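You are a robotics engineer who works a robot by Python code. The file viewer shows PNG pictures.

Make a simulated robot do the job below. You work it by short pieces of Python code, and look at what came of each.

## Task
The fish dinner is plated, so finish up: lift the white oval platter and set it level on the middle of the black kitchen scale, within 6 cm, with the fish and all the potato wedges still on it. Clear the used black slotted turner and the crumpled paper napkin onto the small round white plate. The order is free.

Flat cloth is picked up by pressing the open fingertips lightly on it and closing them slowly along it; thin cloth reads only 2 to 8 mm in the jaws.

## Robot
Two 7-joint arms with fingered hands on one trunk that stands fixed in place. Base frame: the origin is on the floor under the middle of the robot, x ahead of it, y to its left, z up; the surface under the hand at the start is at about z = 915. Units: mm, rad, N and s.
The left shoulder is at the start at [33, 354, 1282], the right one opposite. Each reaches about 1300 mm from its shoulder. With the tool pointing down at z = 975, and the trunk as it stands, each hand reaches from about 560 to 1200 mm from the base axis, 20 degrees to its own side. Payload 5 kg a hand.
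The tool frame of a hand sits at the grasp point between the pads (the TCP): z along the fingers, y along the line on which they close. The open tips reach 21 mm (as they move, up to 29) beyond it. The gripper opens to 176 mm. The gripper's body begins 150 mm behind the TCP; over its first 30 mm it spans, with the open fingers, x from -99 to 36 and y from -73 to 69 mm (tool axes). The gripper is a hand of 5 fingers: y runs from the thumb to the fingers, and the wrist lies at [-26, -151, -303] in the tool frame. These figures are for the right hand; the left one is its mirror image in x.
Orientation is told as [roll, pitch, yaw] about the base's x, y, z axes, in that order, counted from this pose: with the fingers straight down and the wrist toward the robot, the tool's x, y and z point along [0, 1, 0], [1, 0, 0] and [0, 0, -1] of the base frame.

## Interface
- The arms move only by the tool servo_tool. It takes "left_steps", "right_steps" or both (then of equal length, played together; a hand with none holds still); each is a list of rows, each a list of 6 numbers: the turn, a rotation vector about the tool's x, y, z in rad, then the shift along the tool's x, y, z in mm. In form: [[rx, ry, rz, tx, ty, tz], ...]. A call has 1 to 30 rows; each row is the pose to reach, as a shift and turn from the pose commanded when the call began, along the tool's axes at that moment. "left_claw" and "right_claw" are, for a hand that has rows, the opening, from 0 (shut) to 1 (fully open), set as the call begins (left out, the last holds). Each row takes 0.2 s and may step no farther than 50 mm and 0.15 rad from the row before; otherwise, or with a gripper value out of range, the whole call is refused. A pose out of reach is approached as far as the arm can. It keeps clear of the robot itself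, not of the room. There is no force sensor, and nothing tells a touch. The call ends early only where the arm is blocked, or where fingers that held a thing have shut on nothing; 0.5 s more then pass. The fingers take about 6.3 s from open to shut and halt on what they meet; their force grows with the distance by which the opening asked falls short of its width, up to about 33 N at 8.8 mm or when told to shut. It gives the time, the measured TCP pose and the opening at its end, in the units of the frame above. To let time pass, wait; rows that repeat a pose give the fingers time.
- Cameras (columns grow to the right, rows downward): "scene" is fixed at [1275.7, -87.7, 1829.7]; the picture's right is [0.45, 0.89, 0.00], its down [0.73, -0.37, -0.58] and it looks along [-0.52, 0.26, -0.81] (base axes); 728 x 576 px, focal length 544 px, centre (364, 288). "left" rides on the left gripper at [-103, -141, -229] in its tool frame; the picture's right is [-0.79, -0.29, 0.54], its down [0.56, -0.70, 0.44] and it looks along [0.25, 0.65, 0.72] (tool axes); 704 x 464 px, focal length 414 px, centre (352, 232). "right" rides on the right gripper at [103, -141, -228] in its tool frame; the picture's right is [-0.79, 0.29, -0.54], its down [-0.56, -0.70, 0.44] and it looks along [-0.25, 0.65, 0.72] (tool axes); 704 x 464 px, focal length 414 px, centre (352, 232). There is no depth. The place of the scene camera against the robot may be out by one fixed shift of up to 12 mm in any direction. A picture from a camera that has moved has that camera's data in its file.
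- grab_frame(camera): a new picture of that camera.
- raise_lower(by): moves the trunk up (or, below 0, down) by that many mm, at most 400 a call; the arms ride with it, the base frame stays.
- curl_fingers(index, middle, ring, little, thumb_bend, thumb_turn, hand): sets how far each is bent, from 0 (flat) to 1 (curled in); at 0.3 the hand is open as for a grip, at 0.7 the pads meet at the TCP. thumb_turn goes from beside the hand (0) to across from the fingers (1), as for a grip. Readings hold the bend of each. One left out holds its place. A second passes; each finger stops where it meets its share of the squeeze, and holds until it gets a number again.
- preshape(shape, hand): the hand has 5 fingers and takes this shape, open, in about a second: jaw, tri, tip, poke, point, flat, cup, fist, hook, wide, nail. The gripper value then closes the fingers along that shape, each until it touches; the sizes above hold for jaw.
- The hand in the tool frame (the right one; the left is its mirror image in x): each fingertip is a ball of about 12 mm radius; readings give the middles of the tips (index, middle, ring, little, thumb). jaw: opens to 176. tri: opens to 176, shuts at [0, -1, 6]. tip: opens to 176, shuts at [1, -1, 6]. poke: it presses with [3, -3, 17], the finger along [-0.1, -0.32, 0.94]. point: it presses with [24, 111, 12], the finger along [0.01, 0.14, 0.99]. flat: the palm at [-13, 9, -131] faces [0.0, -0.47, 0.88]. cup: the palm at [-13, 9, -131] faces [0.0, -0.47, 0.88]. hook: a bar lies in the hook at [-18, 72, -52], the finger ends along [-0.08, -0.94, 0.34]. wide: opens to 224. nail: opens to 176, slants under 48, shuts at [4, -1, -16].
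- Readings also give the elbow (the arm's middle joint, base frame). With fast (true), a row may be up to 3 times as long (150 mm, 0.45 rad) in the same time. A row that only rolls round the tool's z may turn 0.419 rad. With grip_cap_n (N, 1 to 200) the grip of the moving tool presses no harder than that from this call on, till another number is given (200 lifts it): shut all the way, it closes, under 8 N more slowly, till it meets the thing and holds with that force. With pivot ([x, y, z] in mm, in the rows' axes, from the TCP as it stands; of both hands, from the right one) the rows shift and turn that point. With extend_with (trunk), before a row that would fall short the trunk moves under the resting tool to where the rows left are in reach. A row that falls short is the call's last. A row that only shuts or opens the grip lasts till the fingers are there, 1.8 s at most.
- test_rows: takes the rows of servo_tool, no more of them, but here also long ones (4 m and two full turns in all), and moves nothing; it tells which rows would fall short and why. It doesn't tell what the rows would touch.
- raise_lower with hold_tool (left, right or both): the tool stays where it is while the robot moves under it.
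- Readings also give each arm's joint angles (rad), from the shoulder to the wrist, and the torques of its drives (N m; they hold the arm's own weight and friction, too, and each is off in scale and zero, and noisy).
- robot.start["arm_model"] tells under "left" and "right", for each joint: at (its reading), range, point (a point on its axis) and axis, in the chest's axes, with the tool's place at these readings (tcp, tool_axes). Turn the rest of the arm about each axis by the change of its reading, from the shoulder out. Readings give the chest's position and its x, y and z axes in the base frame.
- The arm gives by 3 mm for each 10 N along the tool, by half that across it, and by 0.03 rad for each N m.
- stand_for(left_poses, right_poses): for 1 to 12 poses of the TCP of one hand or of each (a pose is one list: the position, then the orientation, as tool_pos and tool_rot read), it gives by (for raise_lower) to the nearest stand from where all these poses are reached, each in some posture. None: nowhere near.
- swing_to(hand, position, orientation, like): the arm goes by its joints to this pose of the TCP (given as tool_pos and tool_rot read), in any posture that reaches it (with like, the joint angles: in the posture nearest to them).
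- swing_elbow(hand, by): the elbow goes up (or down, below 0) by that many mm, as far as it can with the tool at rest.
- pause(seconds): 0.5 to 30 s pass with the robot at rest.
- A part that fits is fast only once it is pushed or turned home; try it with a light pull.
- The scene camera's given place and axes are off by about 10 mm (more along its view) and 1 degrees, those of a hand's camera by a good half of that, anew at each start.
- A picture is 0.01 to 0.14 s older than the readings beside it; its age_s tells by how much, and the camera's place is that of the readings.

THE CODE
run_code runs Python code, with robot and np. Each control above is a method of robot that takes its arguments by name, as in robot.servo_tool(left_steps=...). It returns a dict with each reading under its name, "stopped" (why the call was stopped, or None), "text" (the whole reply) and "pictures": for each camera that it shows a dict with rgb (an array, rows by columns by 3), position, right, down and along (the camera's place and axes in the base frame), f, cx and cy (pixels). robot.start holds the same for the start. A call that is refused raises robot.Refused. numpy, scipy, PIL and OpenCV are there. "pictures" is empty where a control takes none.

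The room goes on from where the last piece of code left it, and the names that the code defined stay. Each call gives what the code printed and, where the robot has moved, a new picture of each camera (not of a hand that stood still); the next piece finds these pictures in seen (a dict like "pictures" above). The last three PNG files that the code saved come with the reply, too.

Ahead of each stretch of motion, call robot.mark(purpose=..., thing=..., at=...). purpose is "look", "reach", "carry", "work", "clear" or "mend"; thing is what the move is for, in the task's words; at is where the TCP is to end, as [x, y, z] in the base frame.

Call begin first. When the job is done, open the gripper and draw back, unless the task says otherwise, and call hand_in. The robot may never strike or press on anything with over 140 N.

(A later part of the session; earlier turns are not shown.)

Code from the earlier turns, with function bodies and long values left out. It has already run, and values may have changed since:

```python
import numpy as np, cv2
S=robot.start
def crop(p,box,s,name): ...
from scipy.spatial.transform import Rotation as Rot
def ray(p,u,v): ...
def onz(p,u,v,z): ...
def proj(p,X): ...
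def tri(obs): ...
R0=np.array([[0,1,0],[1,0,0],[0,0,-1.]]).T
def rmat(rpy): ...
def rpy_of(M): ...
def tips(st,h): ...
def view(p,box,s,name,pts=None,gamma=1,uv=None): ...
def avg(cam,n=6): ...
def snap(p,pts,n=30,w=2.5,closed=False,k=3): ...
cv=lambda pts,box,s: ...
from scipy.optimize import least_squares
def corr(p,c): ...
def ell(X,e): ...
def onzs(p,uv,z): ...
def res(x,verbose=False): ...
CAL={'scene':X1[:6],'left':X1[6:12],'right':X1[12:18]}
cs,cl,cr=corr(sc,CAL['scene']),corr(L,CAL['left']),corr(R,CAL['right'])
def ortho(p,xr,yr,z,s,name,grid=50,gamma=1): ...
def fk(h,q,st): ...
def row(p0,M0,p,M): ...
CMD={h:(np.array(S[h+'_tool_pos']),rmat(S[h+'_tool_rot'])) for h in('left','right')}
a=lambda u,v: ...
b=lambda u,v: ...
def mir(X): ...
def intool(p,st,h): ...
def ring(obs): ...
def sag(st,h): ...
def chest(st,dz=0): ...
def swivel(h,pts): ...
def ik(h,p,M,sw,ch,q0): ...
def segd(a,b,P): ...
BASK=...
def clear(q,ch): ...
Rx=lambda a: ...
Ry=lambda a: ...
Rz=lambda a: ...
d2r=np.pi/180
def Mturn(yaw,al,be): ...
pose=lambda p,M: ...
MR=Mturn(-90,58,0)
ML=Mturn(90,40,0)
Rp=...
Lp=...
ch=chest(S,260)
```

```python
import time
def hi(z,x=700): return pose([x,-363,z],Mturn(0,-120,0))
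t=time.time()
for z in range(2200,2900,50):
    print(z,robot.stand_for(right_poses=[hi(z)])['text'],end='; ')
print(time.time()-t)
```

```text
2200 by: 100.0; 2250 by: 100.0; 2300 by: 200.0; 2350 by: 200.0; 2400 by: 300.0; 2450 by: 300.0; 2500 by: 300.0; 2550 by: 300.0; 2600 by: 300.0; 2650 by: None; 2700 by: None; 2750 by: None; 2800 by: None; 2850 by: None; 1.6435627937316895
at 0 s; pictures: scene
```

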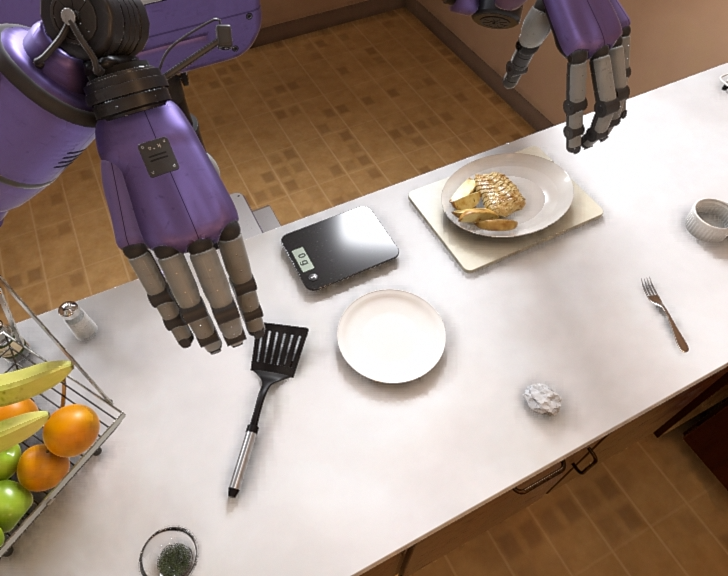

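```python
for z in(2350,2600):
    print('force',z)
    for x in range(1000,1200,20):
        print(x,robot.stand_for(right_poses=[hi(z),pose([x,-363,944],Mturn(0,0,0))])['text'],end='; ')
    print()
    for p in Rp: print(robot.stand_for(right_poses=[hi(z),p])['text'],end='; ')
    for p in Lp: print(robot.stand_for(left_poses=[pose([700,363,z],Mturn(0,-120,0)),p])['text'],end='; ')
    print()
```

```text
force 2350
1000 by: 200.0; 1020 by: 200.0; 1040 by: 200.0; 1060 by: 100.0; 1080 by: None; 1100 by: None; 1120 by: None; 1140 by: None; 1160 by: None; 1180 by: None; 
by: 200.0; by: 200.0; by: 200.0; by: 200.0; by: 100.0; by: 200.0; by: 200.0; by: 200.0; 
force 2600
1000 by: 300.0; 1020 by: 300.0; 1040 by: None; 1060 by: None; 1080 by: None; 1100 by: None; 1120 by: None; 1140 by: None; 1160 by: None; 1180 by: None; 
by: 300.0; by: None; by: None; by: 300.0; by: None; by: 300.0; by: 300.0; by: 300.0;
at 0 s; pictures: scene
```

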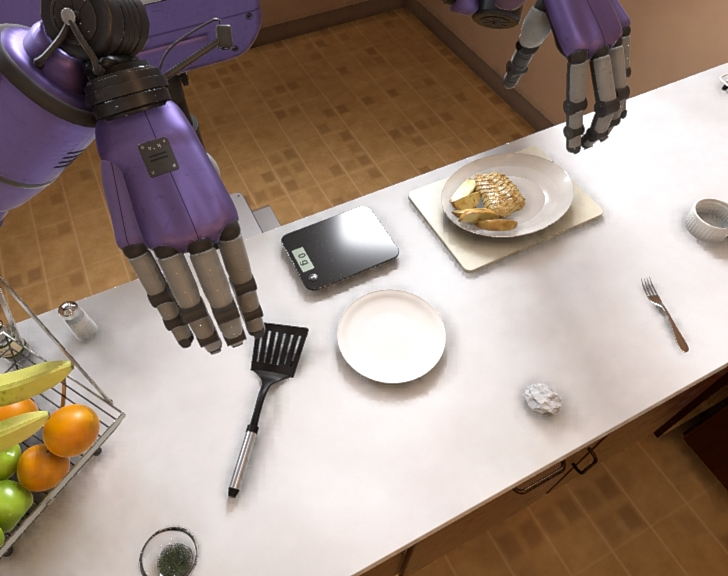

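```python
def show(r,hs=('left','right')):
    global ST
    ST={**ST,**{k:v for k,v in r.items() if k not in('pictures','text')}}
    print('t',r.get('time_s'),'stopped',r['stopped'],'chest',ST['chest position'],ST['chest axes'][0])
    for h in hs:
        pts=fk(h,ST[h+'_joint angles'],ST)[2]
        print(h,ST[h+'_tool_pos'],ST[h+'_tool_rot'],'gap',ST.get(h+'_finger_gap'),'bend',ST[h+'_bend'],'\n  q',ST[h+'_joint angles'],'elbow',ST[h+'_elbow'],'sw',round(swivel(h,pts)/d2r),'\n  tau',ST[h+'_joint torques'],'\n  tips',ST[h+'_fingertips'])
    LOG.append(dict(ST))
ST={k:v for k,v in S.items() if k not in('pictures','text')};LOG=[dict(ST)]
robot.mark(purpose='reach',thing='crumpled paper napkin',at=[1059,363,950])
r=robot.raise_lower(by=180,hold_tool='both');print(r['text'][:300]);show(r)
```

```text
time_s: 3.4
left_tool_pos: [664.7, 589.6, 1177.3]
left_tool_rot: [0.004, 0.001, -0.003]
left_finger_gap: 175.3
left_shape: jaw
left_bend: [0.3, 0.3, 0.3, 0.3, 0.3, 0.97]
left_fingertips: [[-11.3, 99.9, 6.5], [18.5, 99.9, 6.9], [48.6, 100.6, 1.0], [74.6, 98.0, -31.7], [-0.4, -101.5, 4.2]]
left_joint 
t 3.4 stopped None chest [23.7, 0.7, 1462.0] [0.9998, -0.0002, -0.0213]
left [664.7, 589.6, 1177.3] [0.004, 0.001, -0.003] gap 175.3 bend [0.3, 0.3, 0.3, 0.3, 0.3, 0.97] 
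  q [0.363, 1.098, -0.016, 2.107, 1.007, -1.529, 0.475] elbow [133.6, 797.6, 1261.3] sw 57 
  tau [35.31, 34.38, 34.11, 12.4, -2.93, 4.73, -0.35] 
  tips [[-11.3, 99.9, 6.5], [18.5, 99.9, 6.9], [48.6, 100.6, 1.0], [74.6, 98.0, -31.7], [-0.4, -101.5, 4.2]]
right [763.2, -50.3, 1178.8] [0.0, 0.0, -0.002] gap 175.5 bend [0.3, 0.3, 0.3, 0.3, 0.3, 0.97] 
  q [1.155, 0.298, -1.011, 1.861, 0.59, -1.843, 1.105] elbow [474.1, -472.0, 1281.0] sw 57 
  tau [72.41, -5.74, 30.58, 16.0, -3.98, 2.07, -0.13] 
  tips [[10.8, 99.6, 5.7], [-18.9, 99.7, 7.2], [-47.6, 101.4, 0.0], [-75.5, 97.6, -31.5], [0.2, -100.5, 4.6]]
at 3 s; pictures: scene
```

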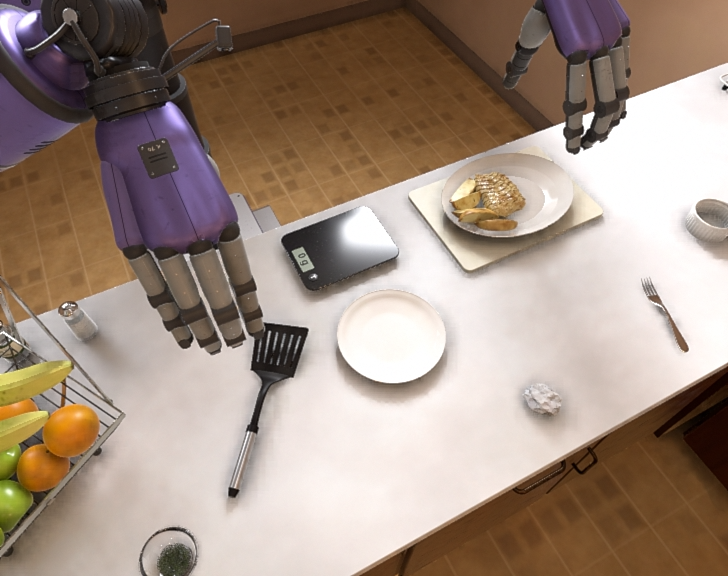

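```python
from scipy.spatial.transform import Slerp
from scipy.ndimage import gaussian_filter1d
def path(h,wps,v=42,w=.135,n=None,smooth=25):
    P=np.array([CMD[h][0]]+[np.array(p,float) for p,M in wps]);Rs=Rot.from_matrix([CMD[h][1]]+[M for p,M in wps])
    c=np.r_[0,np.cumsum([max(np.linalg.norm(P[i+1]-P[i])/v,(Rs[i].inv()*Rs[i+1]).magnitude()/w,1e-3) for i in range(len(wps))])]
    u=np.linspace(0,c[-1],401);D=np.stack([np.interp(u,c,P[:,k]) for k in range(3)],1);Q=Slerp(c,Rs)(u).as_quat()
    for i in range(1,401):
        if Q[i]@Q[i-1]<0: Q[i]*=-1
    if len(wps)>1 and smooth:
        def sm(A):
            E=np.vstack([2*A[0]-A[:0:-1],A,2*A[-1]-A[-2::-1]]);return gaussian_filter1d(E,smooth,axis=0)[400:801]
        D=sm(D);Q=sm(Q)
    if n is None: n=int(np.ceil(c[-1]+1.5))
    st=np.ones(n)
    if n>=4: st[0]=st[-1]=.4;st[1]=st[-2]=.85
    elif n==3: st[0]=st[-1]=.7
    t=np.cumsum(st)/st.sum()*c[-1]
    return [(np.array([np.interp(a,u,D[:,k]) for k in range(3)]),Rot.from_quat([np.interp(a,u,Q[:,k]) for k in range(4)]).as_matrix()) for a in t]
def rows(h,ps): return [[float(x) for x in row(*CMD[h],p,M)] for p,M in ps]
def test(**k): 
    t=robot.test_rows(**{h+'_steps':rows(h,ps) for h,ps in k.items()})['text'];return t
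def run(left=None,right=None,**kw):
    k={h:ps for h,ps in(('left',left),('right',right)) if ps is not None}
    t=test(**k)
    if not t.startswith('every row is in reach'): print('NOT RUN',t);raise RuntimeError('reach')
    r=robot.servo_tool(**{h+'_steps':rows(h,ps) for h,ps in k.items()},**kw)
    for h,ps in k.items(): CMD[h]=ps[-1]
    show(r,k.keys())
    for h in k: print(h,'err',np.array(r[h+'_tool_pos'])-CMD[h][0],Rot.from_matrix(rmat(r[h+'_tool_rot'])@CMD[h][1].T).as_rotvec())
    if r['stopped']: print(r['text']);raise RuntimeError('stopped')
    return r
MN=Mturn(-10,-5,0)
print(test(left=path('left',[([1050,365,1030],MN),([1059,360,945],MN)])))
r=run(left=path('left',[([930,430,1120],Mturn(-7,-3,0)),([1054,361,1020],MN)]),left_claw=.55)
```

```text
every row is in reach
left fingertips at the last pose, as now bent (base frame): [[1155.0, 332.0, 946.0], [1160.0, 362.0, 945.0], [1165.0, 390.0, 952.0], [1164.0, 418.0, 984.0], [959.0, 378.0, 931.0]]
t 6.6 stopped None chest [23.7, 0.4, 1462.1] [0.9998, -0.0001, -0.0213]
left [1054.8, 360.3, 1021.4] [0.004, -0.078, -0.175] gap 96.1 bend [0.48, 0.48, 0.48, 0.48, 0.48, 1.0] 
  q [0.988, 0.379, -0.578, 1.077, 0.62, -1.112, 0.117] elbow [430.5, 517.9, 1225.9] sw 39 
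  tau [76.17, 2.33, 22.38, 28.45, -0.89, 5.53, -0.31] 
  tips [[-9.3, 59.9, 7.6], [20.0, 60.9, 7.0], [47.8, 61.7, -0.1], [73.9, 64.3, -22.7], [0.1, -62.0, 5.3]]
left err [ 0.8 -0.7  1.4] [ 0.006  0.008 -0.   ]
at 7 s; pictures: scene, left
```

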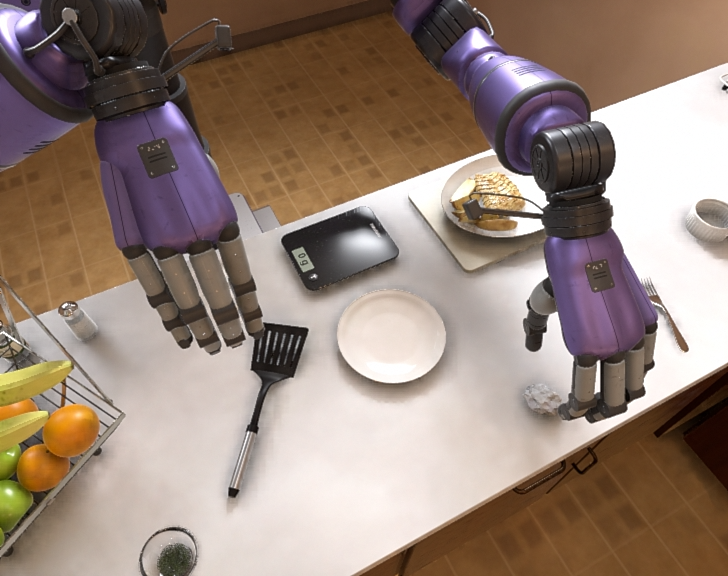

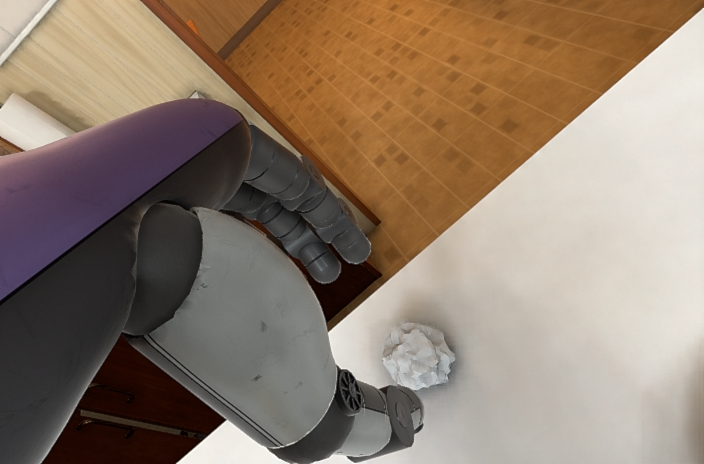

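```python
L2=seen['left'];S2=seen['scene'];ST2=dict(ST)
cl2=corr(L2,CAL['left'])
print(tri([(cs,542.5,398.5),(cl,483.5,80),(cr,64,31),(cl2,418,355.5)]))
far_L2=snap(L2,[(340,322),(695,15)],25,4,k=1)
print(onzs(cl2,far_L2,915.9)[::4])
view(corr(S2,CAL['scene']),(500,280,680,440),5,'a.png',tips(ST,'left'))
view(cl2,(280,200,480,440),4,'b.png',np.vstack([tips(ST,'left'),[[1059,363,932]]]))
# elbow policy: compare with least joint motion
def minnorm(h,q,ps,ch,W=np.ones(7)):
    q=np.array(q,float)
    for p,M in ps:
        for it in range(4):
            a,B,pts=fk(h,q,ch);e=np.r_[p-a,300*Rot.from_matrix(M@B.T).as_rotvec()];Jm=np.zeros((6,7))
            for i in range(7):
                d=np.zeros(7);d[i]=1e-4;a2,B2,_=fk(h,q+d,ch);Jm[:,i]=np.r_[a2-a,300*(Rot.from_matrix(B2)*Rot.from_matrix(B).inv()).as_rotvec()]/1e-4
            q=q+W*(np.linalg.pinv(Jm*W)@e)
    return q
keep=CMD['left'];CMD['left']=(np.array(LOG[1]['left_tool_pos']),rmat(LOG[1]['left_tool_rot']))
ps=path('left',[([930,430,1120],Mturn(-7,-3,0)),([1054,361,1020],MN)],n=60);CMD['left']=keep
CH=chest(ST)
q=minnorm('left',LOG[1]['left_joint angles'],ps,CH);print(q,swivel('left',fk('left',q,CH)[2])/d2r)
for h in('left','right'): print(fk(h,ST[h+'_joint angles'],ST)[0],fk(h,ST[h+'_joint angles'],CH)[0],ST[h+'_tool_pos'],fk(h,ST[h+'_joint angles'],ST)[2][3],ST[h+'_elbow'])
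```

```text
(array([1059. ,  363.8,  931.8]), [0.5, 1.2, 1.3, 0.9])
[[1153.612  420.088  915.9  ]
 [1153.505  338.291  915.9  ]
 [1153.53   260.615  915.9  ]
 [1153.554  186.732  915.9  ]
 [1153.576  116.371  915.9  ]
 [1153.597   49.285  915.9  ]
 [1153.733  -14.813  915.9  ]]
[ 0.975  0.393 -0.584  1.105  0.625 -1.106  0.133] 40.16231024330275
[1044.072  361.24  1034.348] [1057.94   361.24  1020.159] [1054.8, 360.3, 1021.4] [ 433.933  520.399 1225.288] [430.5, 517.9, 1225.9]
[ 748.217  -50.224 1190.054] [ 764.214  -50.224 1179.845] [762.0, -50.6, 1180.8] [ 476.709 -470.713 1279.952] [472.4, -471.5, 1280.7]
at 7 s; pictures: a.png, b.png
```

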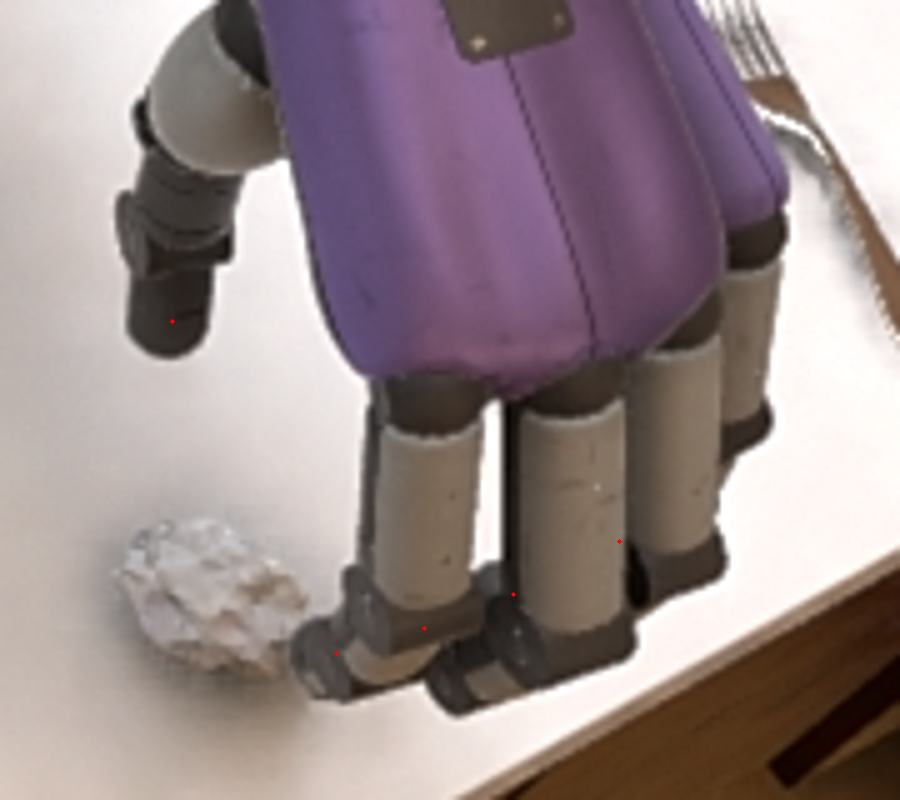

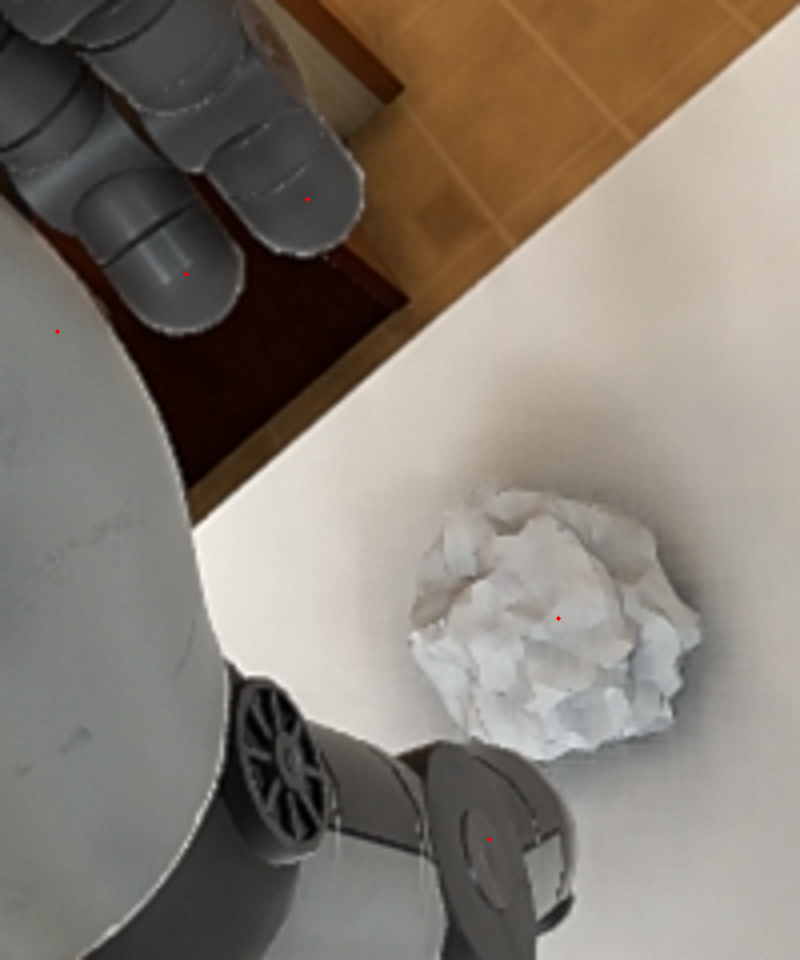

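```python
MN=Mturn(-10,-1.5,0)
r=run(left=path('left',[([1058,361,937.5],MN)],v=28))
r=run(left=[CMD['left']],left_claw=0,grip_cap_n=8)
```

```text
t 8.1 stopped None chest [23.4, 0.3, 1462.2] [0.9998, -0.0001, -0.0211]
left [1058.4, 360.7, 937.6] [-0.002, -0.013, -0.175] gap 96.1 bend [0.48, 0.48, 0.48, 0.48, 0.48, 1.0] 
  q [0.984, 0.319, -0.586, 0.894, 0.627, -1.028, 0.045] elbow [433.6, 492.8, 1216.5] sw 38 
  tau [73.39, 2.59, 20.86, 30.81, -0.08, 5.04, -0.46] 
  tips [[-9.3, 59.9, 7.6], [20.0, 60.9, 7.0], [47.8, 61.7, -0.1], [73.9, 64.3, -22.7], [0.1, -62.0, 5.3]]
left err [ 0.4 -0.3  0.1] [ 0.     0.013 -0.001]
t 12.2 stopped None chest [23.4, 0.4, 1462.1] [0.9998, -0.0001, -0.0211]
left [1057.2, 361.7, 938.0] [0.001, -0.016, -0.176] gap 5.7 bend [0.7, 0.7, 0.71, 0.71, 0.63, 1.0] 
  q [0.983, 0.321, -0.586, 0.901, 0.625, -1.028, 0.049] elbow [435.3, 490.4, 1219.1] sw 39 
  tau [70.77, 3.91, 18.92, 30.45, -0.56, 4.8, -0.29] 
  tips [[-11.6, 8.1, 8.2], [19.8, 9.3, 7.3], [47.7, 5.7, 0.6], [74.5, 7.5, -21.9], [0.9, -31.8, 5.3]]
left err [-0.8  0.7  0.5] [ 0.003  0.01  -0.001]
at 12 s; pictures: scene, left
```

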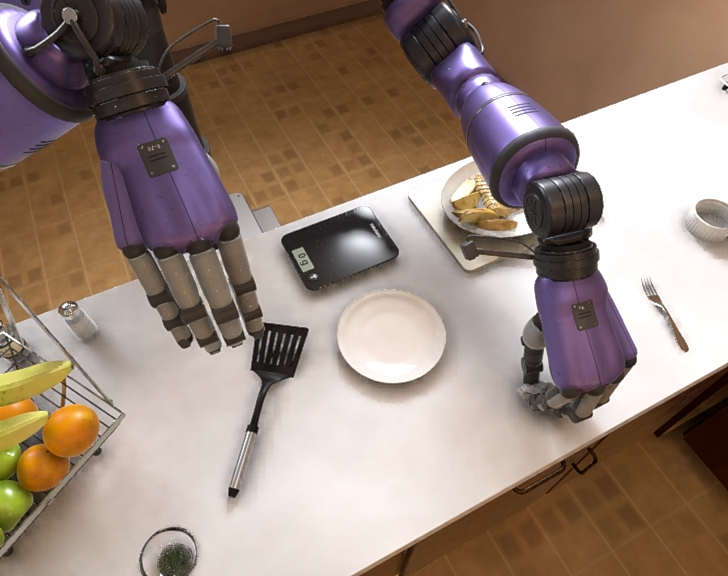

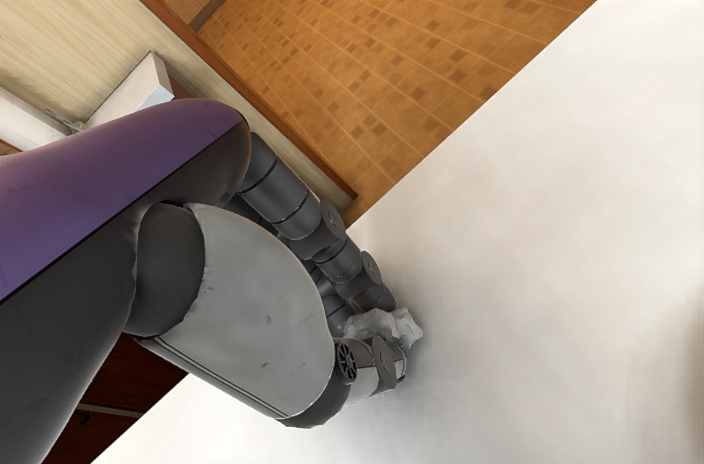

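```python
view(seen['left'],(290,240,460,420),5,'a.png',gamma=.7)
view(seen['scene'],(490,320,650,440),6,'b.png',gamma=.8)
```

```text
at 12 s; pictures: a.png, b.png
```

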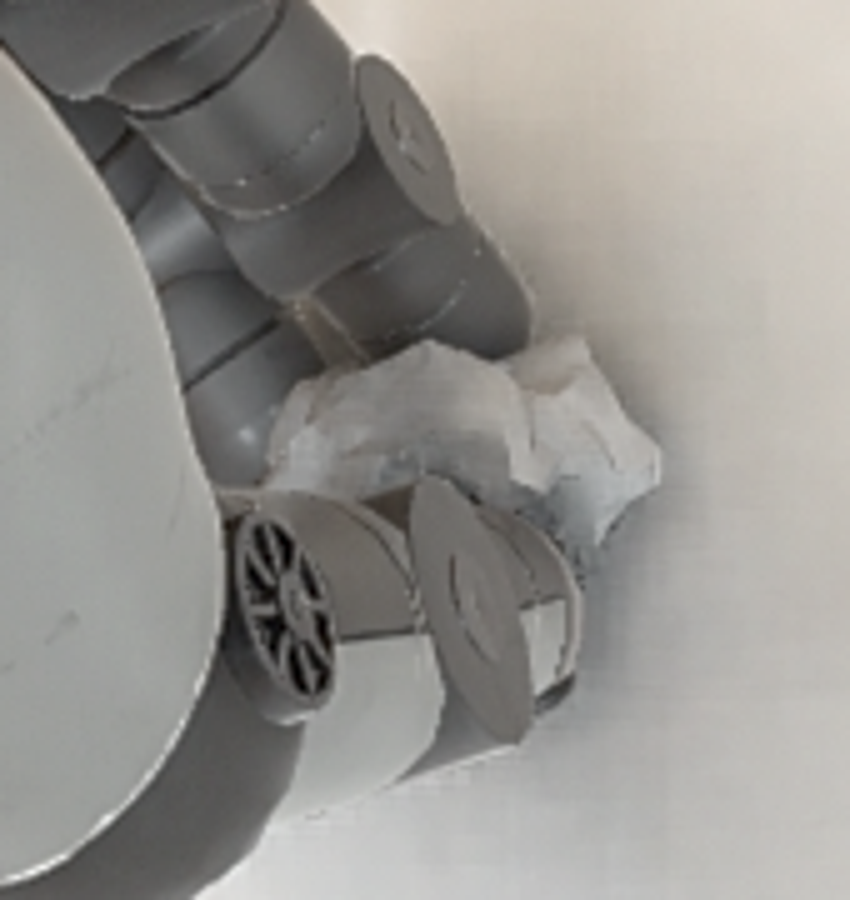

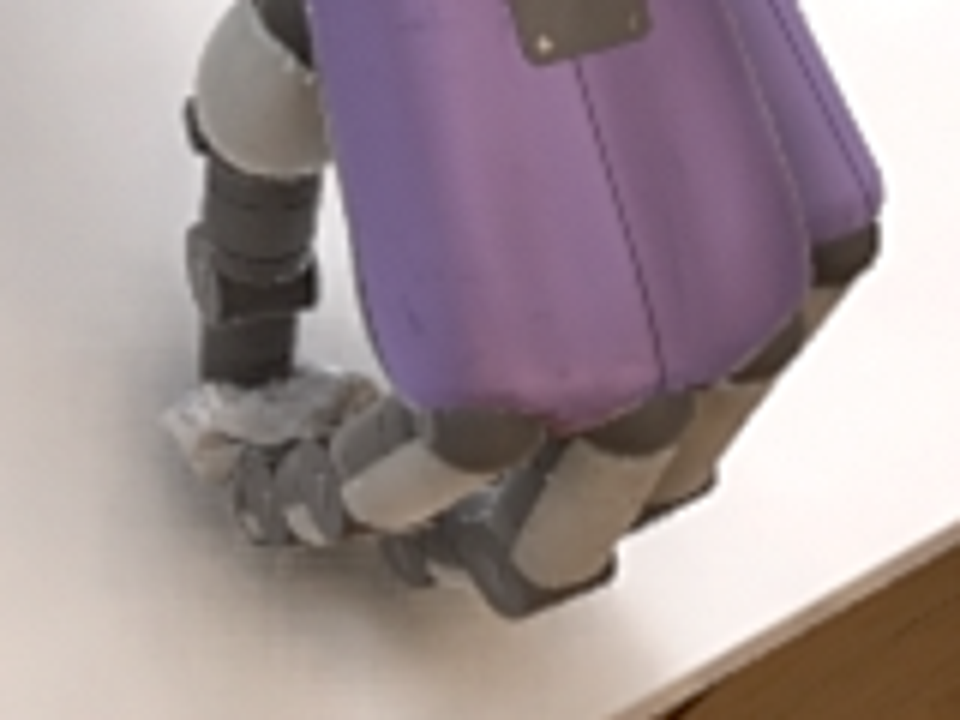

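```python
S3=seen['scene'];L3=seen['left'];ST3=dict(ST)
robot.mark(purpose='carry',thing='crumpled paper napkin',at=[871,203,950])
MP=Mturn(-15,-8,0)
r=run(left=path('left',[([1050,355,1005],MN),([878,209,1015],MP),([871,203,950.5],MP)],v=38,smooth=35))
```

```text
t 15.5 stopped None chest [23.5, 1.1, 1463.3] [0.9998, -0.0001, -0.0211]
left [869.2, 203.5, 951.7] [0.002, -0.136, -0.259] gap 4.4 bend [0.7, 0.7, 0.71, 0.71, 0.63, 1.0] 
  q [0.637, 0.426, -0.656, 1.688, 0.394, -1.199, 0.436] elbow [321.1, 537.9, 1104.9] sw 41 
  tau [53.45, 0.06, 25.91, 29.61, -2.52, 5.11, -0.17] 
  tips [[-11.6, 8.1, 8.2], [19.0, 8.7, 7.8], [47.7, 5.7, 0.6], [74.5, 7.5, -21.9], [-0.5, -30.7, 5.5]]
left err [-1.8  0.5  1.2] [0.003 0.003 0.003]
at 16 s; pictures: scene, left
```

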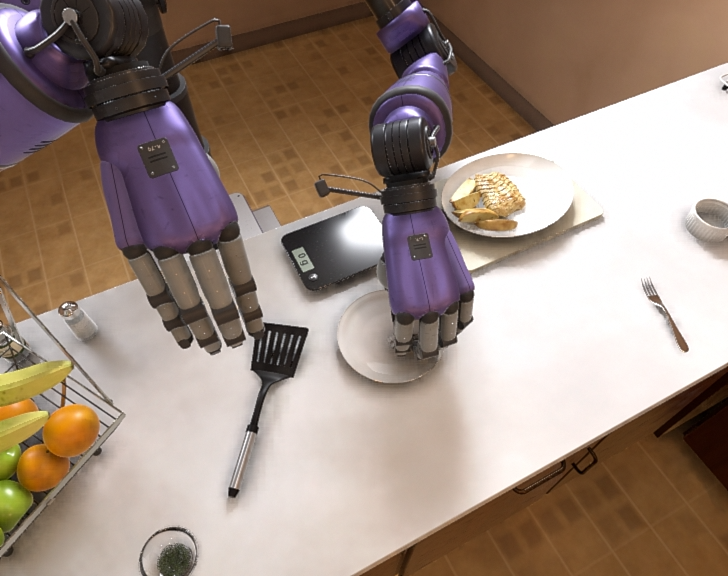

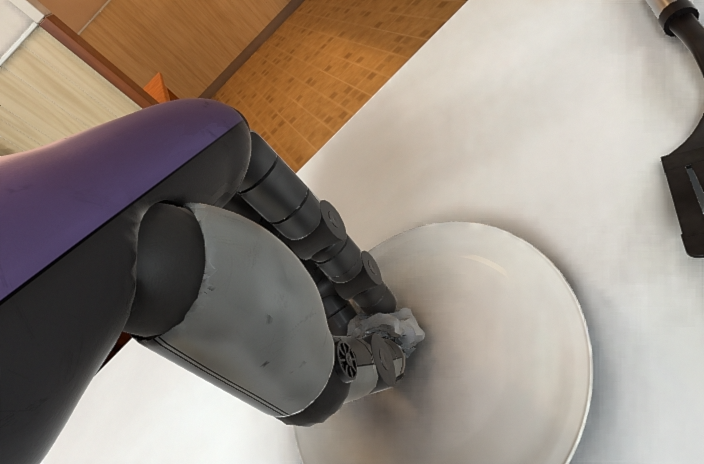

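```python
S4=seen['scene'];L4=seen['left'];ST4=dict(ST)
robot.mark(purpose='clear',thing='crumpled paper napkin',at=[860,215,1040])
r=run(left=[CMD['left']],left_claw=.4)
L5=r['pictures']['left'] if 'left' in r['pictures'] else robot.grab_frame(camera='left')['pictures']['left']
th=np.linspace(0,2*np.pi,60)
view(corr(L5,CAL['left']),(250,180,620,464),3,'a.png',np.c_[832.1+99.45*np.cos(th),193.2+99.45*np.sin(th),937.4+0*th],gamma=.8)
```

```text
t 16.8 stopped None chest [23.5, 1.1, 1463.3] [0.9998, -0.0001, -0.0211]
left [869.2, 203.6, 951.4] [0.002, -0.136, -0.259] gap 70.8 bend [0.54, 0.54, 0.54, 0.54, 0.54, 1.0] 
  q [0.637, 0.426, -0.656, 1.686, 0.396, -1.199, 0.435] elbow [319.4, 540.6, 1105.7] sw 41 
  tau [55.32, -1.04, 26.53, 30.76, -2.86, 5.33, -0.39] 
  tips [[-10.8, 48.5, 6.4], [18.6, 48.7, 6.5], [48.2, 49.6, -0.3], [73.8, 51.6, -20.9], [0.4, -48.9, 5.1]]
left err [-1.8  0.6  0.9] [0.003 0.003 0.003]
at 17 s; pictures: scene, left, a.png
```

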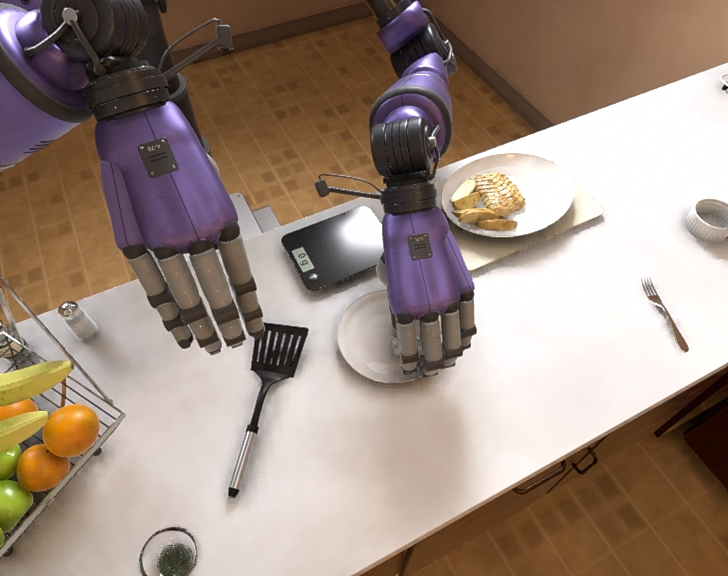

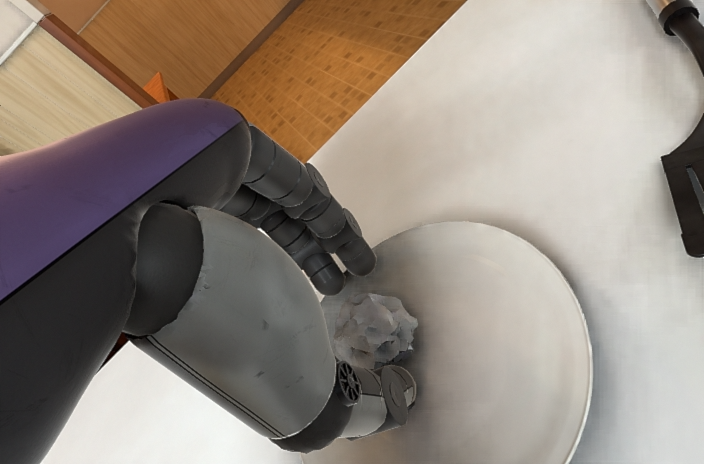

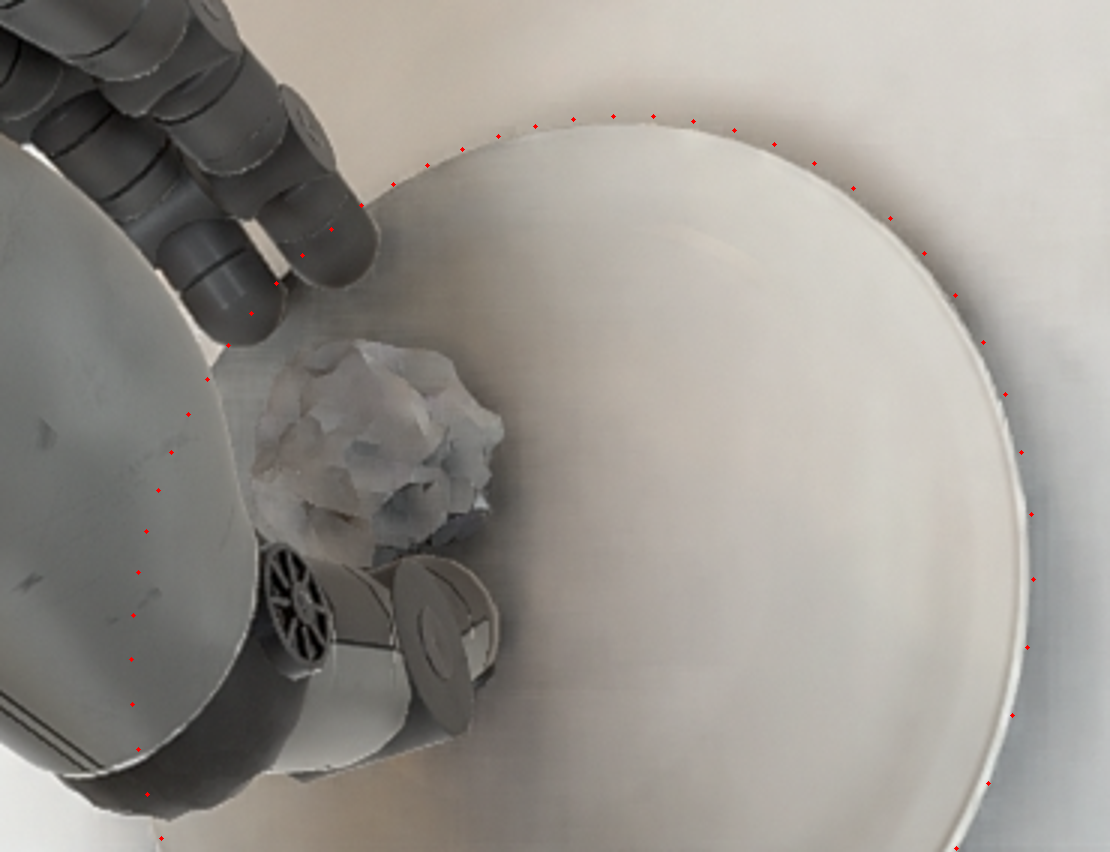

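```python
def onx(p,u,v,x):
    o,d=ray(p,u,v);return o+d*(x-o[0])/d[0]
a3=intool(corr(S3,CAL['scene']),ST3,'left');l3=intool(corr(L3,CAL['left']),ST3,'left')
print('iD disc',tri([(l3,290+405/5,240+140/5),(a3,490+308/6,320+495/6)]))
print('iP disc',tri([(l3,330,215),(a3,490+362/6,320+445/6)]),onx(l3,330,215,31))
print('mD',onx(a3,490+405/6,320+555/6,-6),'mP',onx(a3,490+485/6,320+545/6,-4))
a2=intool(corr(S2,CAL['scene']),ST2,'left');l2=intool(cl2,ST2,'left')
print('0.48 iD',onx(a2,500+312/5,280+660/5,26),onx(l2,280+295/4,200+45/4,26),'iP',onx(a2,500+362/5,280+605/5,31),'mD',onx(a2,500+447/5,280+680/5,-6),'mP',onx(a2,500+517/5,280+640/5,-4))
ST5=dict(ST);S5=seen['scene']
view(L3,(200,100,440,340),4,'a.png',gamma=.6)
view(S4,(370,290,490,380),8,'b.png',gamma=.7)
view(L5,(200,100,440,340),4,'c.png',gamma=.6)
```

```text
iD disc (array([ 19.7,  17.1, -21.2]), [3.8, 3.8])
iP disc (array([ 25.4,  26.4, -73.9]), [5.3, 5.3]) [ 31.     24.346 -73.496]
mD [ -6.     37.331 -11.094] mP [ -4.     55.715 -59.96 ]
0.48 iD [ 26.     66.482 -10.314] [ 26.     75.834 -12.769] iP [ 31.     75.872 -64.642] mD [ -6.     85.492 -14.309] mP [ -4.     97.901 -63.963]
at 17 s; pictures: a.png, b.png, c.png
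```

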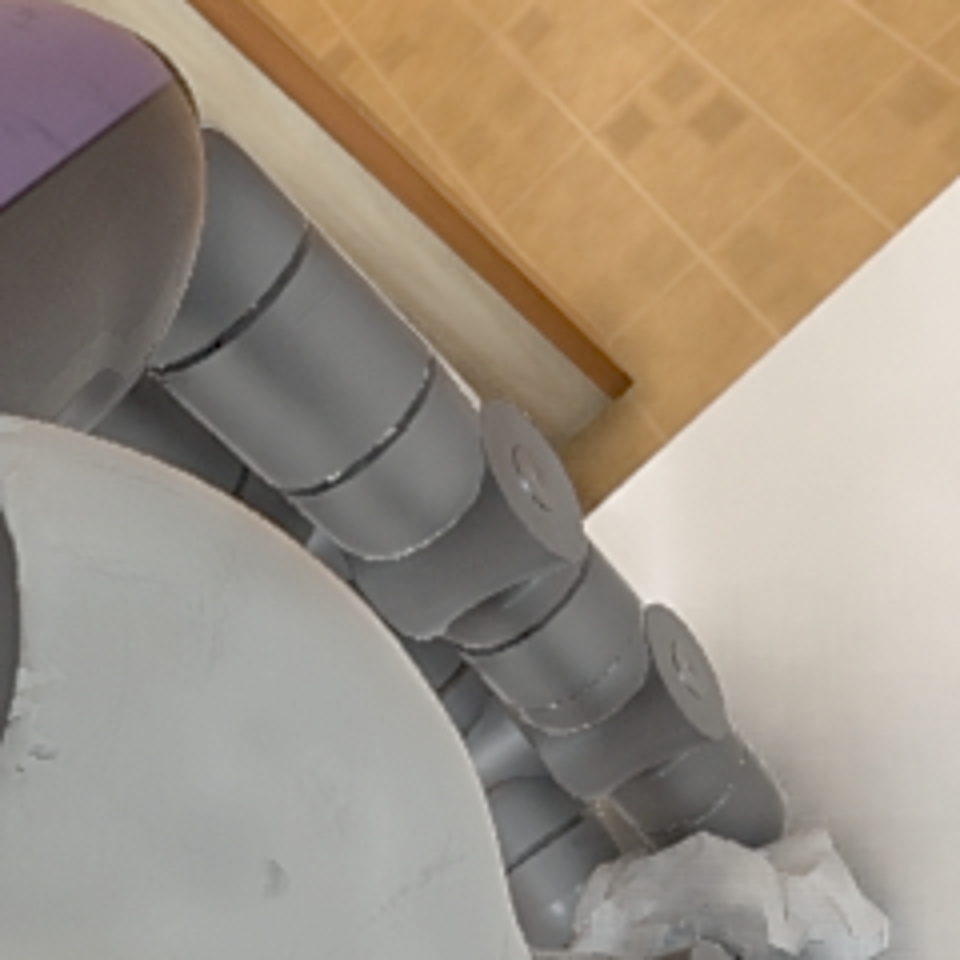

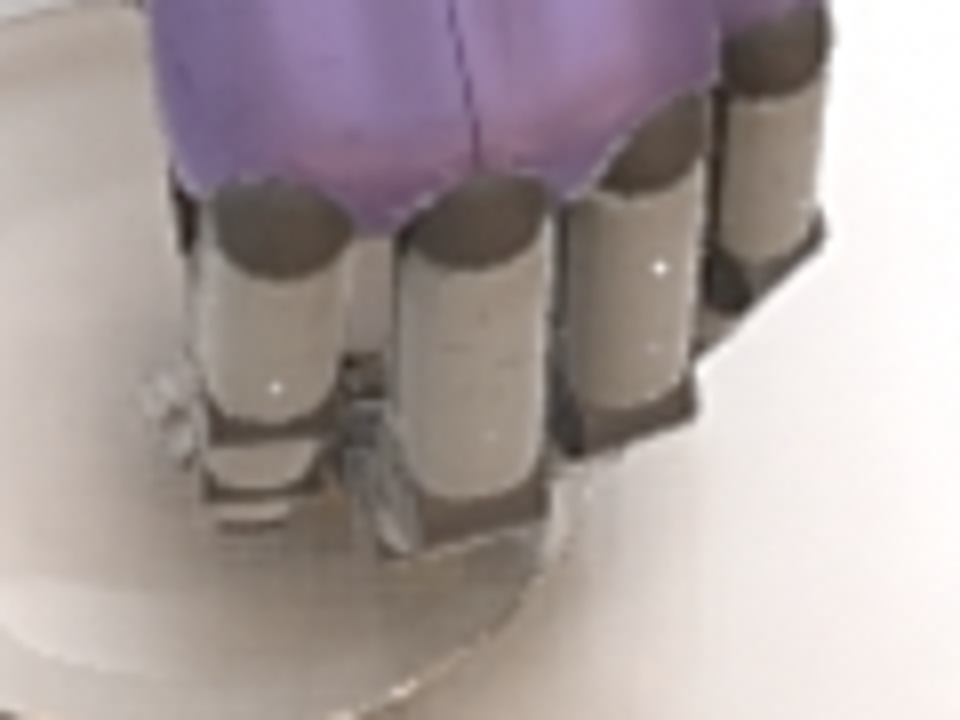

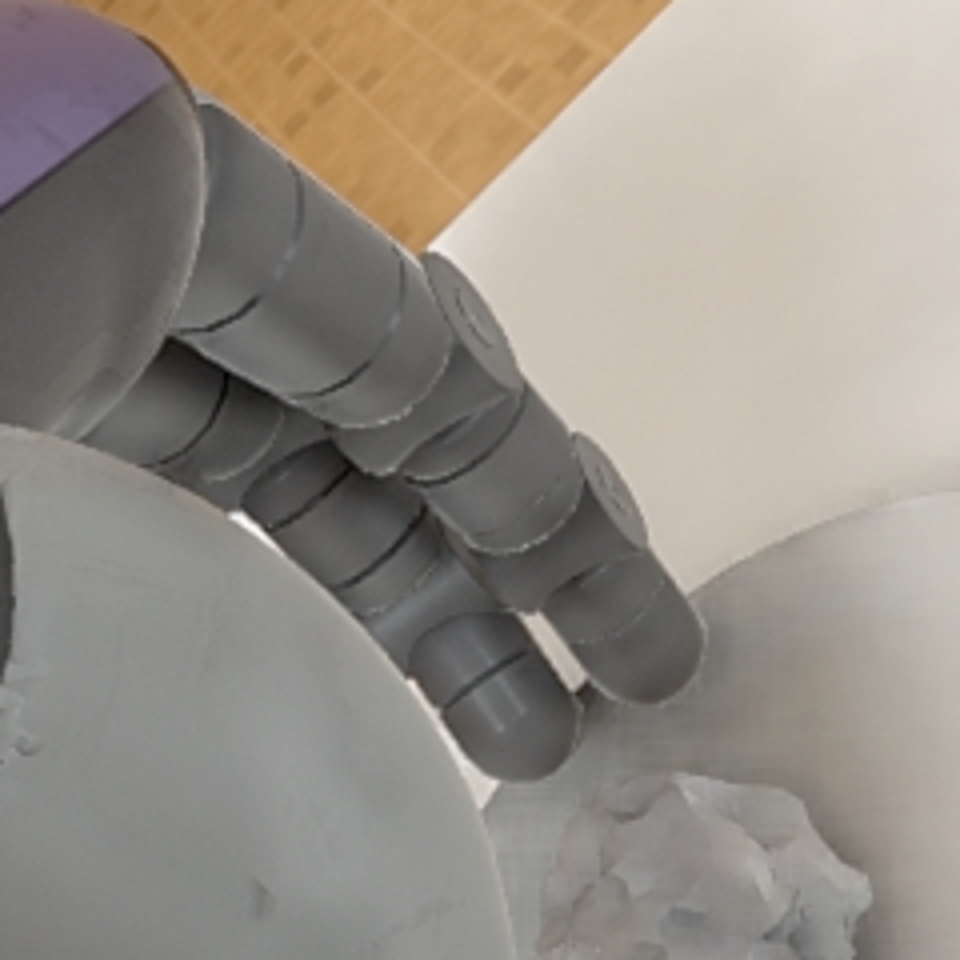

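```python
ML=Mturn(90,36,0)
r=run(left=path('left',[([862,210,1020],MP)],v=36))
robot.mark(purpose='reach',thing='white oval platter',at=[667,728,955])
ps=path('left',[([790,420,1090],Mturn(25,6,0)),([700,680,1085],Mturn(72,27,0)),([667,770,1020],ML)],v=44,smooth=40)
q=ST['left_joint angles']
for i,p in enumerate(ps):
    q=minnorm('left',q,[p],CH)
    if i%3==0 or i==len(ps)-1: pts=fk('left',q,CH)[2];print(q,round(swivel('left',pts)/d2r),pts[3])
r=run(left=ps,grip_cap_n=200)
```

```text
t 18.0 stopped None chest [23.4, 1.1, 1463.3] [0.9998, 0.0, -0.0211]
left [860.6, 212.6, 1019.6] [0.004, -0.138, -0.257] gap 71.0 bend [0.54, 0.54, 0.54, 0.54, 0.54, 1.0] 
  q [0.684, 0.449, -0.623, 1.777, 0.442, -1.318, 0.442] elbow [333.2, 550.5, 1124.8] sw 41 
  tau [55.85, -0.22, 27.4, 29.36, -2.87, 5.34, -0.32] 
  tips [[-10.8, 48.5, 6.4], [18.8, 47.6, 7.0], [48.2, 49.6, -0.3], [73.8, 51.6, -20.9], [0.4, -48.9, 5.1]]
left err [-1.4  2.6 -0.4] [0.004 0.001 0.005]
[ 0.684  0.456 -0.608  1.794  0.437 -1.359  0.475] 41 [ 350.293  555.256 1119.325]
[ 0.688  0.508 -0.507  1.869  0.4   -1.654  0.697] 40 [ 345.512  581.621 1131.82 ]
[ 0.692  0.564 -0.376  1.864  0.415 -1.902  0.874] 38 [ 338.77   609.875 1146.776]
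[ 0.652  0.627 -0.192  1.792  0.466 -2.046  1.02 ] 35 [ 315.128  641.357 1152.786]
[ 0.602  0.681  0.003  1.655  0.506 -2.127  1.145] 32 [ 288.652  668.861 1157.585]
[ 0.517  0.708  0.206  1.48   0.53  -2.103  1.251] 28 [ 254.984  684.891 1149.564]
[ 0.506  0.711  0.235  1.451  0.532 -2.094  1.264] 27 [ 250.67   686.453 1148.35 ]
t 22.3 stopped None chest [21.8, -1.0, 1462.4] [0.9998, -0.0001, -0.0211]
left [665.8, 769.5, 1017.9] [0.0, 0.628, 1.575] gap 70.9 bend [0.54, 0.54, 0.54, 0.54, 0.54, 1.0] 
  q [0.545, 1.138, -0.333, 1.447, 1.148, -1.742, 1.593] elbow [165.2, 804.3, 1288.6] sw 66 
  tau [39.34, 41.99, 33.27, 15.11, -0.84, 0.09, -0.46] 
  tips [[-10.8, 48.5, 6.4], [18.8, 47.6, 7.0], [48.2, 49.6, -0.3], [73.8, 51.6, -20.9], [0.4, -48.9, 5.1]]
left err [-1.2 -0.5 -2.1] [0.    0.    0.004]
at 22 s; pictures: scene, left
```

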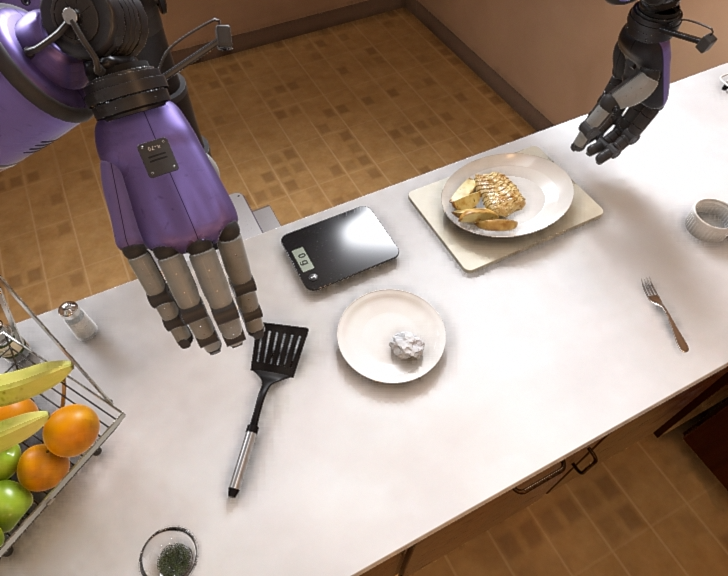

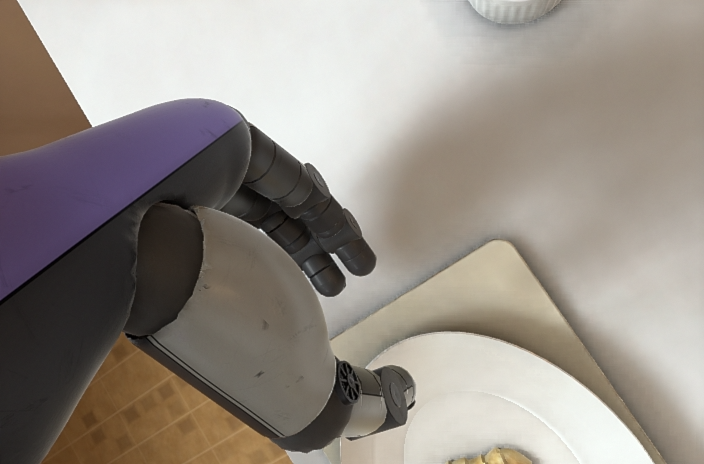

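```python
S6=avg('scene');L6=avg('left');ST6=dict(ST)
E=np.array([972.1,-163.6]);Hh=np.array([800.1,-30.7]);ax=(E-Hh)/np.linalg.norm(E-Hh);print(np.degrees(np.arctan2(ax[1],ax[0])),(np.array([885.5,-96.9])-Hh)@ax,np.cross(np.r_[ax,0],np.r_[np.array([885.5,-96.9])-Hh,0]))
for be in(20,25):
    MT=Mturn(52.3,5,be)
    ps=path('right',[([850,-70,1085],Mturn(35,5,be)),([890,-100,1000],MT),([890,-100,940],MT)],n=20)
    q=ST['right_joint angles']
    for i,p in enumerate(ps):
        q=minnorm('right',q,[p],CH)
        if i%2==1: pts=fk('right',q,CH)[2];print(q,round(swivel('right',pts)/d2r),pts[3].round(),clear(q,CH))
    qh,e=ik('right',np.array([886,-97,1010]),MT,8*d2r,CH,q);print('swing',qh)
    for t in np.linspace(0,1,9):
        q=np.array(ST['right_joint angles'])*(1-t)+qh*t;print(fk('right',q,CH)[0].round(),fk('right',q,CH)[2][3].round(),clear(q,CH))
    q=minnorm('right',qh,[(np.array([890,-100,940]),MT)],CH);print(q,clear(q,CH))
```

```text
-37.69234429143751 108.05355815543228 [ 0.     0.    -0.169]
[ 1.162  0.306 -1.035  1.839  0.596 -1.802  1.031] 58 [ 494. -474. 1276.] [244, 167, 263]
[ 1.174  0.316 -1.074  1.794  0.606 -1.73   0.906] 60 [ 495. -478. 1281.] [247, 158, 267]
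[ 1.186  0.321 -1.112  1.747  0.617 -1.659  0.781] 62 [ 496. -480. 1285.] [249, 148, 269]
[ 1.197  0.324 -1.15   1.7    0.628 -1.59   0.654] 63 [ 498. -481. 1289.] [249, 138, 269]
[ 1.207  0.324 -1.187  1.652  0.641 -1.521  0.526] 65 [ 499. -481. 1292.] [249, 127, 266]
[ 1.201  0.339 -1.214  1.611  0.661 -1.429  0.395] 66 [ 496. -488. 1290.] [255, 112, 251]
[ 1.176  0.373 -1.228  1.573  0.699 -1.301  0.252] 67 [ 487. -504. 1280.] [268, 88, 216]
[ 1.148  0.398 -1.24   1.525  0.743 -1.181  0.117] 68 [ 478. -515. 1269.] [275, 62, 186]
[ 1.115  0.4   -1.256  1.484  0.741 -1.108  0.066] 69 [ 471. -516. 1254.] [263, 53, 170]
[ 1.092  0.394 -1.267  1.46   0.722 -1.074  0.063] 69 [ 467. -513. 1244.] [254, 54, 164]
swing [ 0.672 -0.085 -0.336  1.526  0.165 -1.515 -0.602]
[ 765.  -50. 1180.] [ 494. -471. 1273.] [241, 172, 261]
[ 781.  -38. 1178.] [ 487. -449. 1247.] [226, 162, 277]
[ 798.  -33. 1172.] [ 478. -427. 1221.] [216, 154, 284]
[ 817.  -33. 1162.] [ 466. -406. 1195.] [199, 149, 282]
[ 835.  -38. 1146.] [ 451. -384. 1171.] [188, 146, 272]
[ 853.  -48. 1122.] [ 435. -363. 1148.] [184, 142, 255]
[ 868.  -62. 1092.] [ 416. -342. 1126.] [183, 139, 231]
[ 880.  -78. 1055.] [ 396. -321. 1106.] [186, 136, 205]
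[ 886.  -97. 1010.] [ 373. -300. 1087.] [198, 134, 182]
[ 0.614 -0.072 -0.344  1.46   0.161 -1.392 -0.619] [212, 132, 164]
[ 1.166  0.303 -1.041  1.838  0.59  -1.809  1.032] 58 [ 495. -473. 1278.] [242, 168, 265]
[ 1.183  0.308 -1.089  1.794  0.591 -1.746  0.912] 60 [ 497. -474. 1284.] [244, 160, 271]
[ 1.199  0.31  -1.136  1.75   0.591 -1.683  0.792] 63 [ 499. -474. 1290.] [244, 151, 276]
[ 1.213  0.309 -1.183  1.707  0.59  -1.622  0.673] 65 [ 502. -473. 1295.] [243, 143, 279]
[ 1.225  0.308 -1.229  1.664  0.59  -1.559  0.554] 67 [ 503. -472. 1298.] [243, 134, 279]
[ 1.223  0.321 -1.266  1.631  0.595 -1.471  0.435] 69 [ 501. -478. 1297.] [247, 122, 268]
[ 1.198  0.362 -1.285  1.604  0.619 -1.335  0.306] 70 [ 492. -498. 1287.] [263, 101, 232]
[ 1.168  0.397 -1.301  1.566  0.652 -1.197  0.182] 71 [ 481. -514. 1276.] [278, 77, 198]
[ 1.134  0.402 -1.32   1.526  0.644 -1.114  0.136] 71 [ 474. -517. 1260.] [268, 68, 180]
[ 1.109  0.397 -1.331  1.501  0.622 -1.079  0.136] 71 [ 469. -514. 1249.] [258, 69, 175]
swing [ 0.636 -0.092 -0.365  1.568  0.084 -1.48  -0.617]
[ 765.  -50. 1180.] [ 494. -471. 1273.] [241, 172, 261]
[ 780.  -37. 1176.] [ 486. -449. 1245.] [226, 162, 278]
[ 797.  -29. 1169.] [ 475. -426. 1216.] [214, 156, 285]
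[ 816.  -28. 1158.] [ 462. -404. 1189.] [195, 154, 283]
[ 834.  -33. 1142.] [ 446. -382. 1163.] [184, 153, 274]
[ 852.  -43. 1119.] [ 428. -360. 1139.] [183, 154, 257]
[ 868.  -57. 1090.] [ 407. -338. 1116.] [184, 154, 235]
[ 879.  -76. 1053.] [ 384. -317. 1095.] [191, 154, 211]
[ 886.  -97. 1010.] [ 359. -295. 1076.] [207, 154, 191]
[ 0.579 -0.077 -0.373  1.5    0.079 -1.354 -0.624] [223, 152, 175]
at 22 s; pictures: none, as the robot has not moved
```

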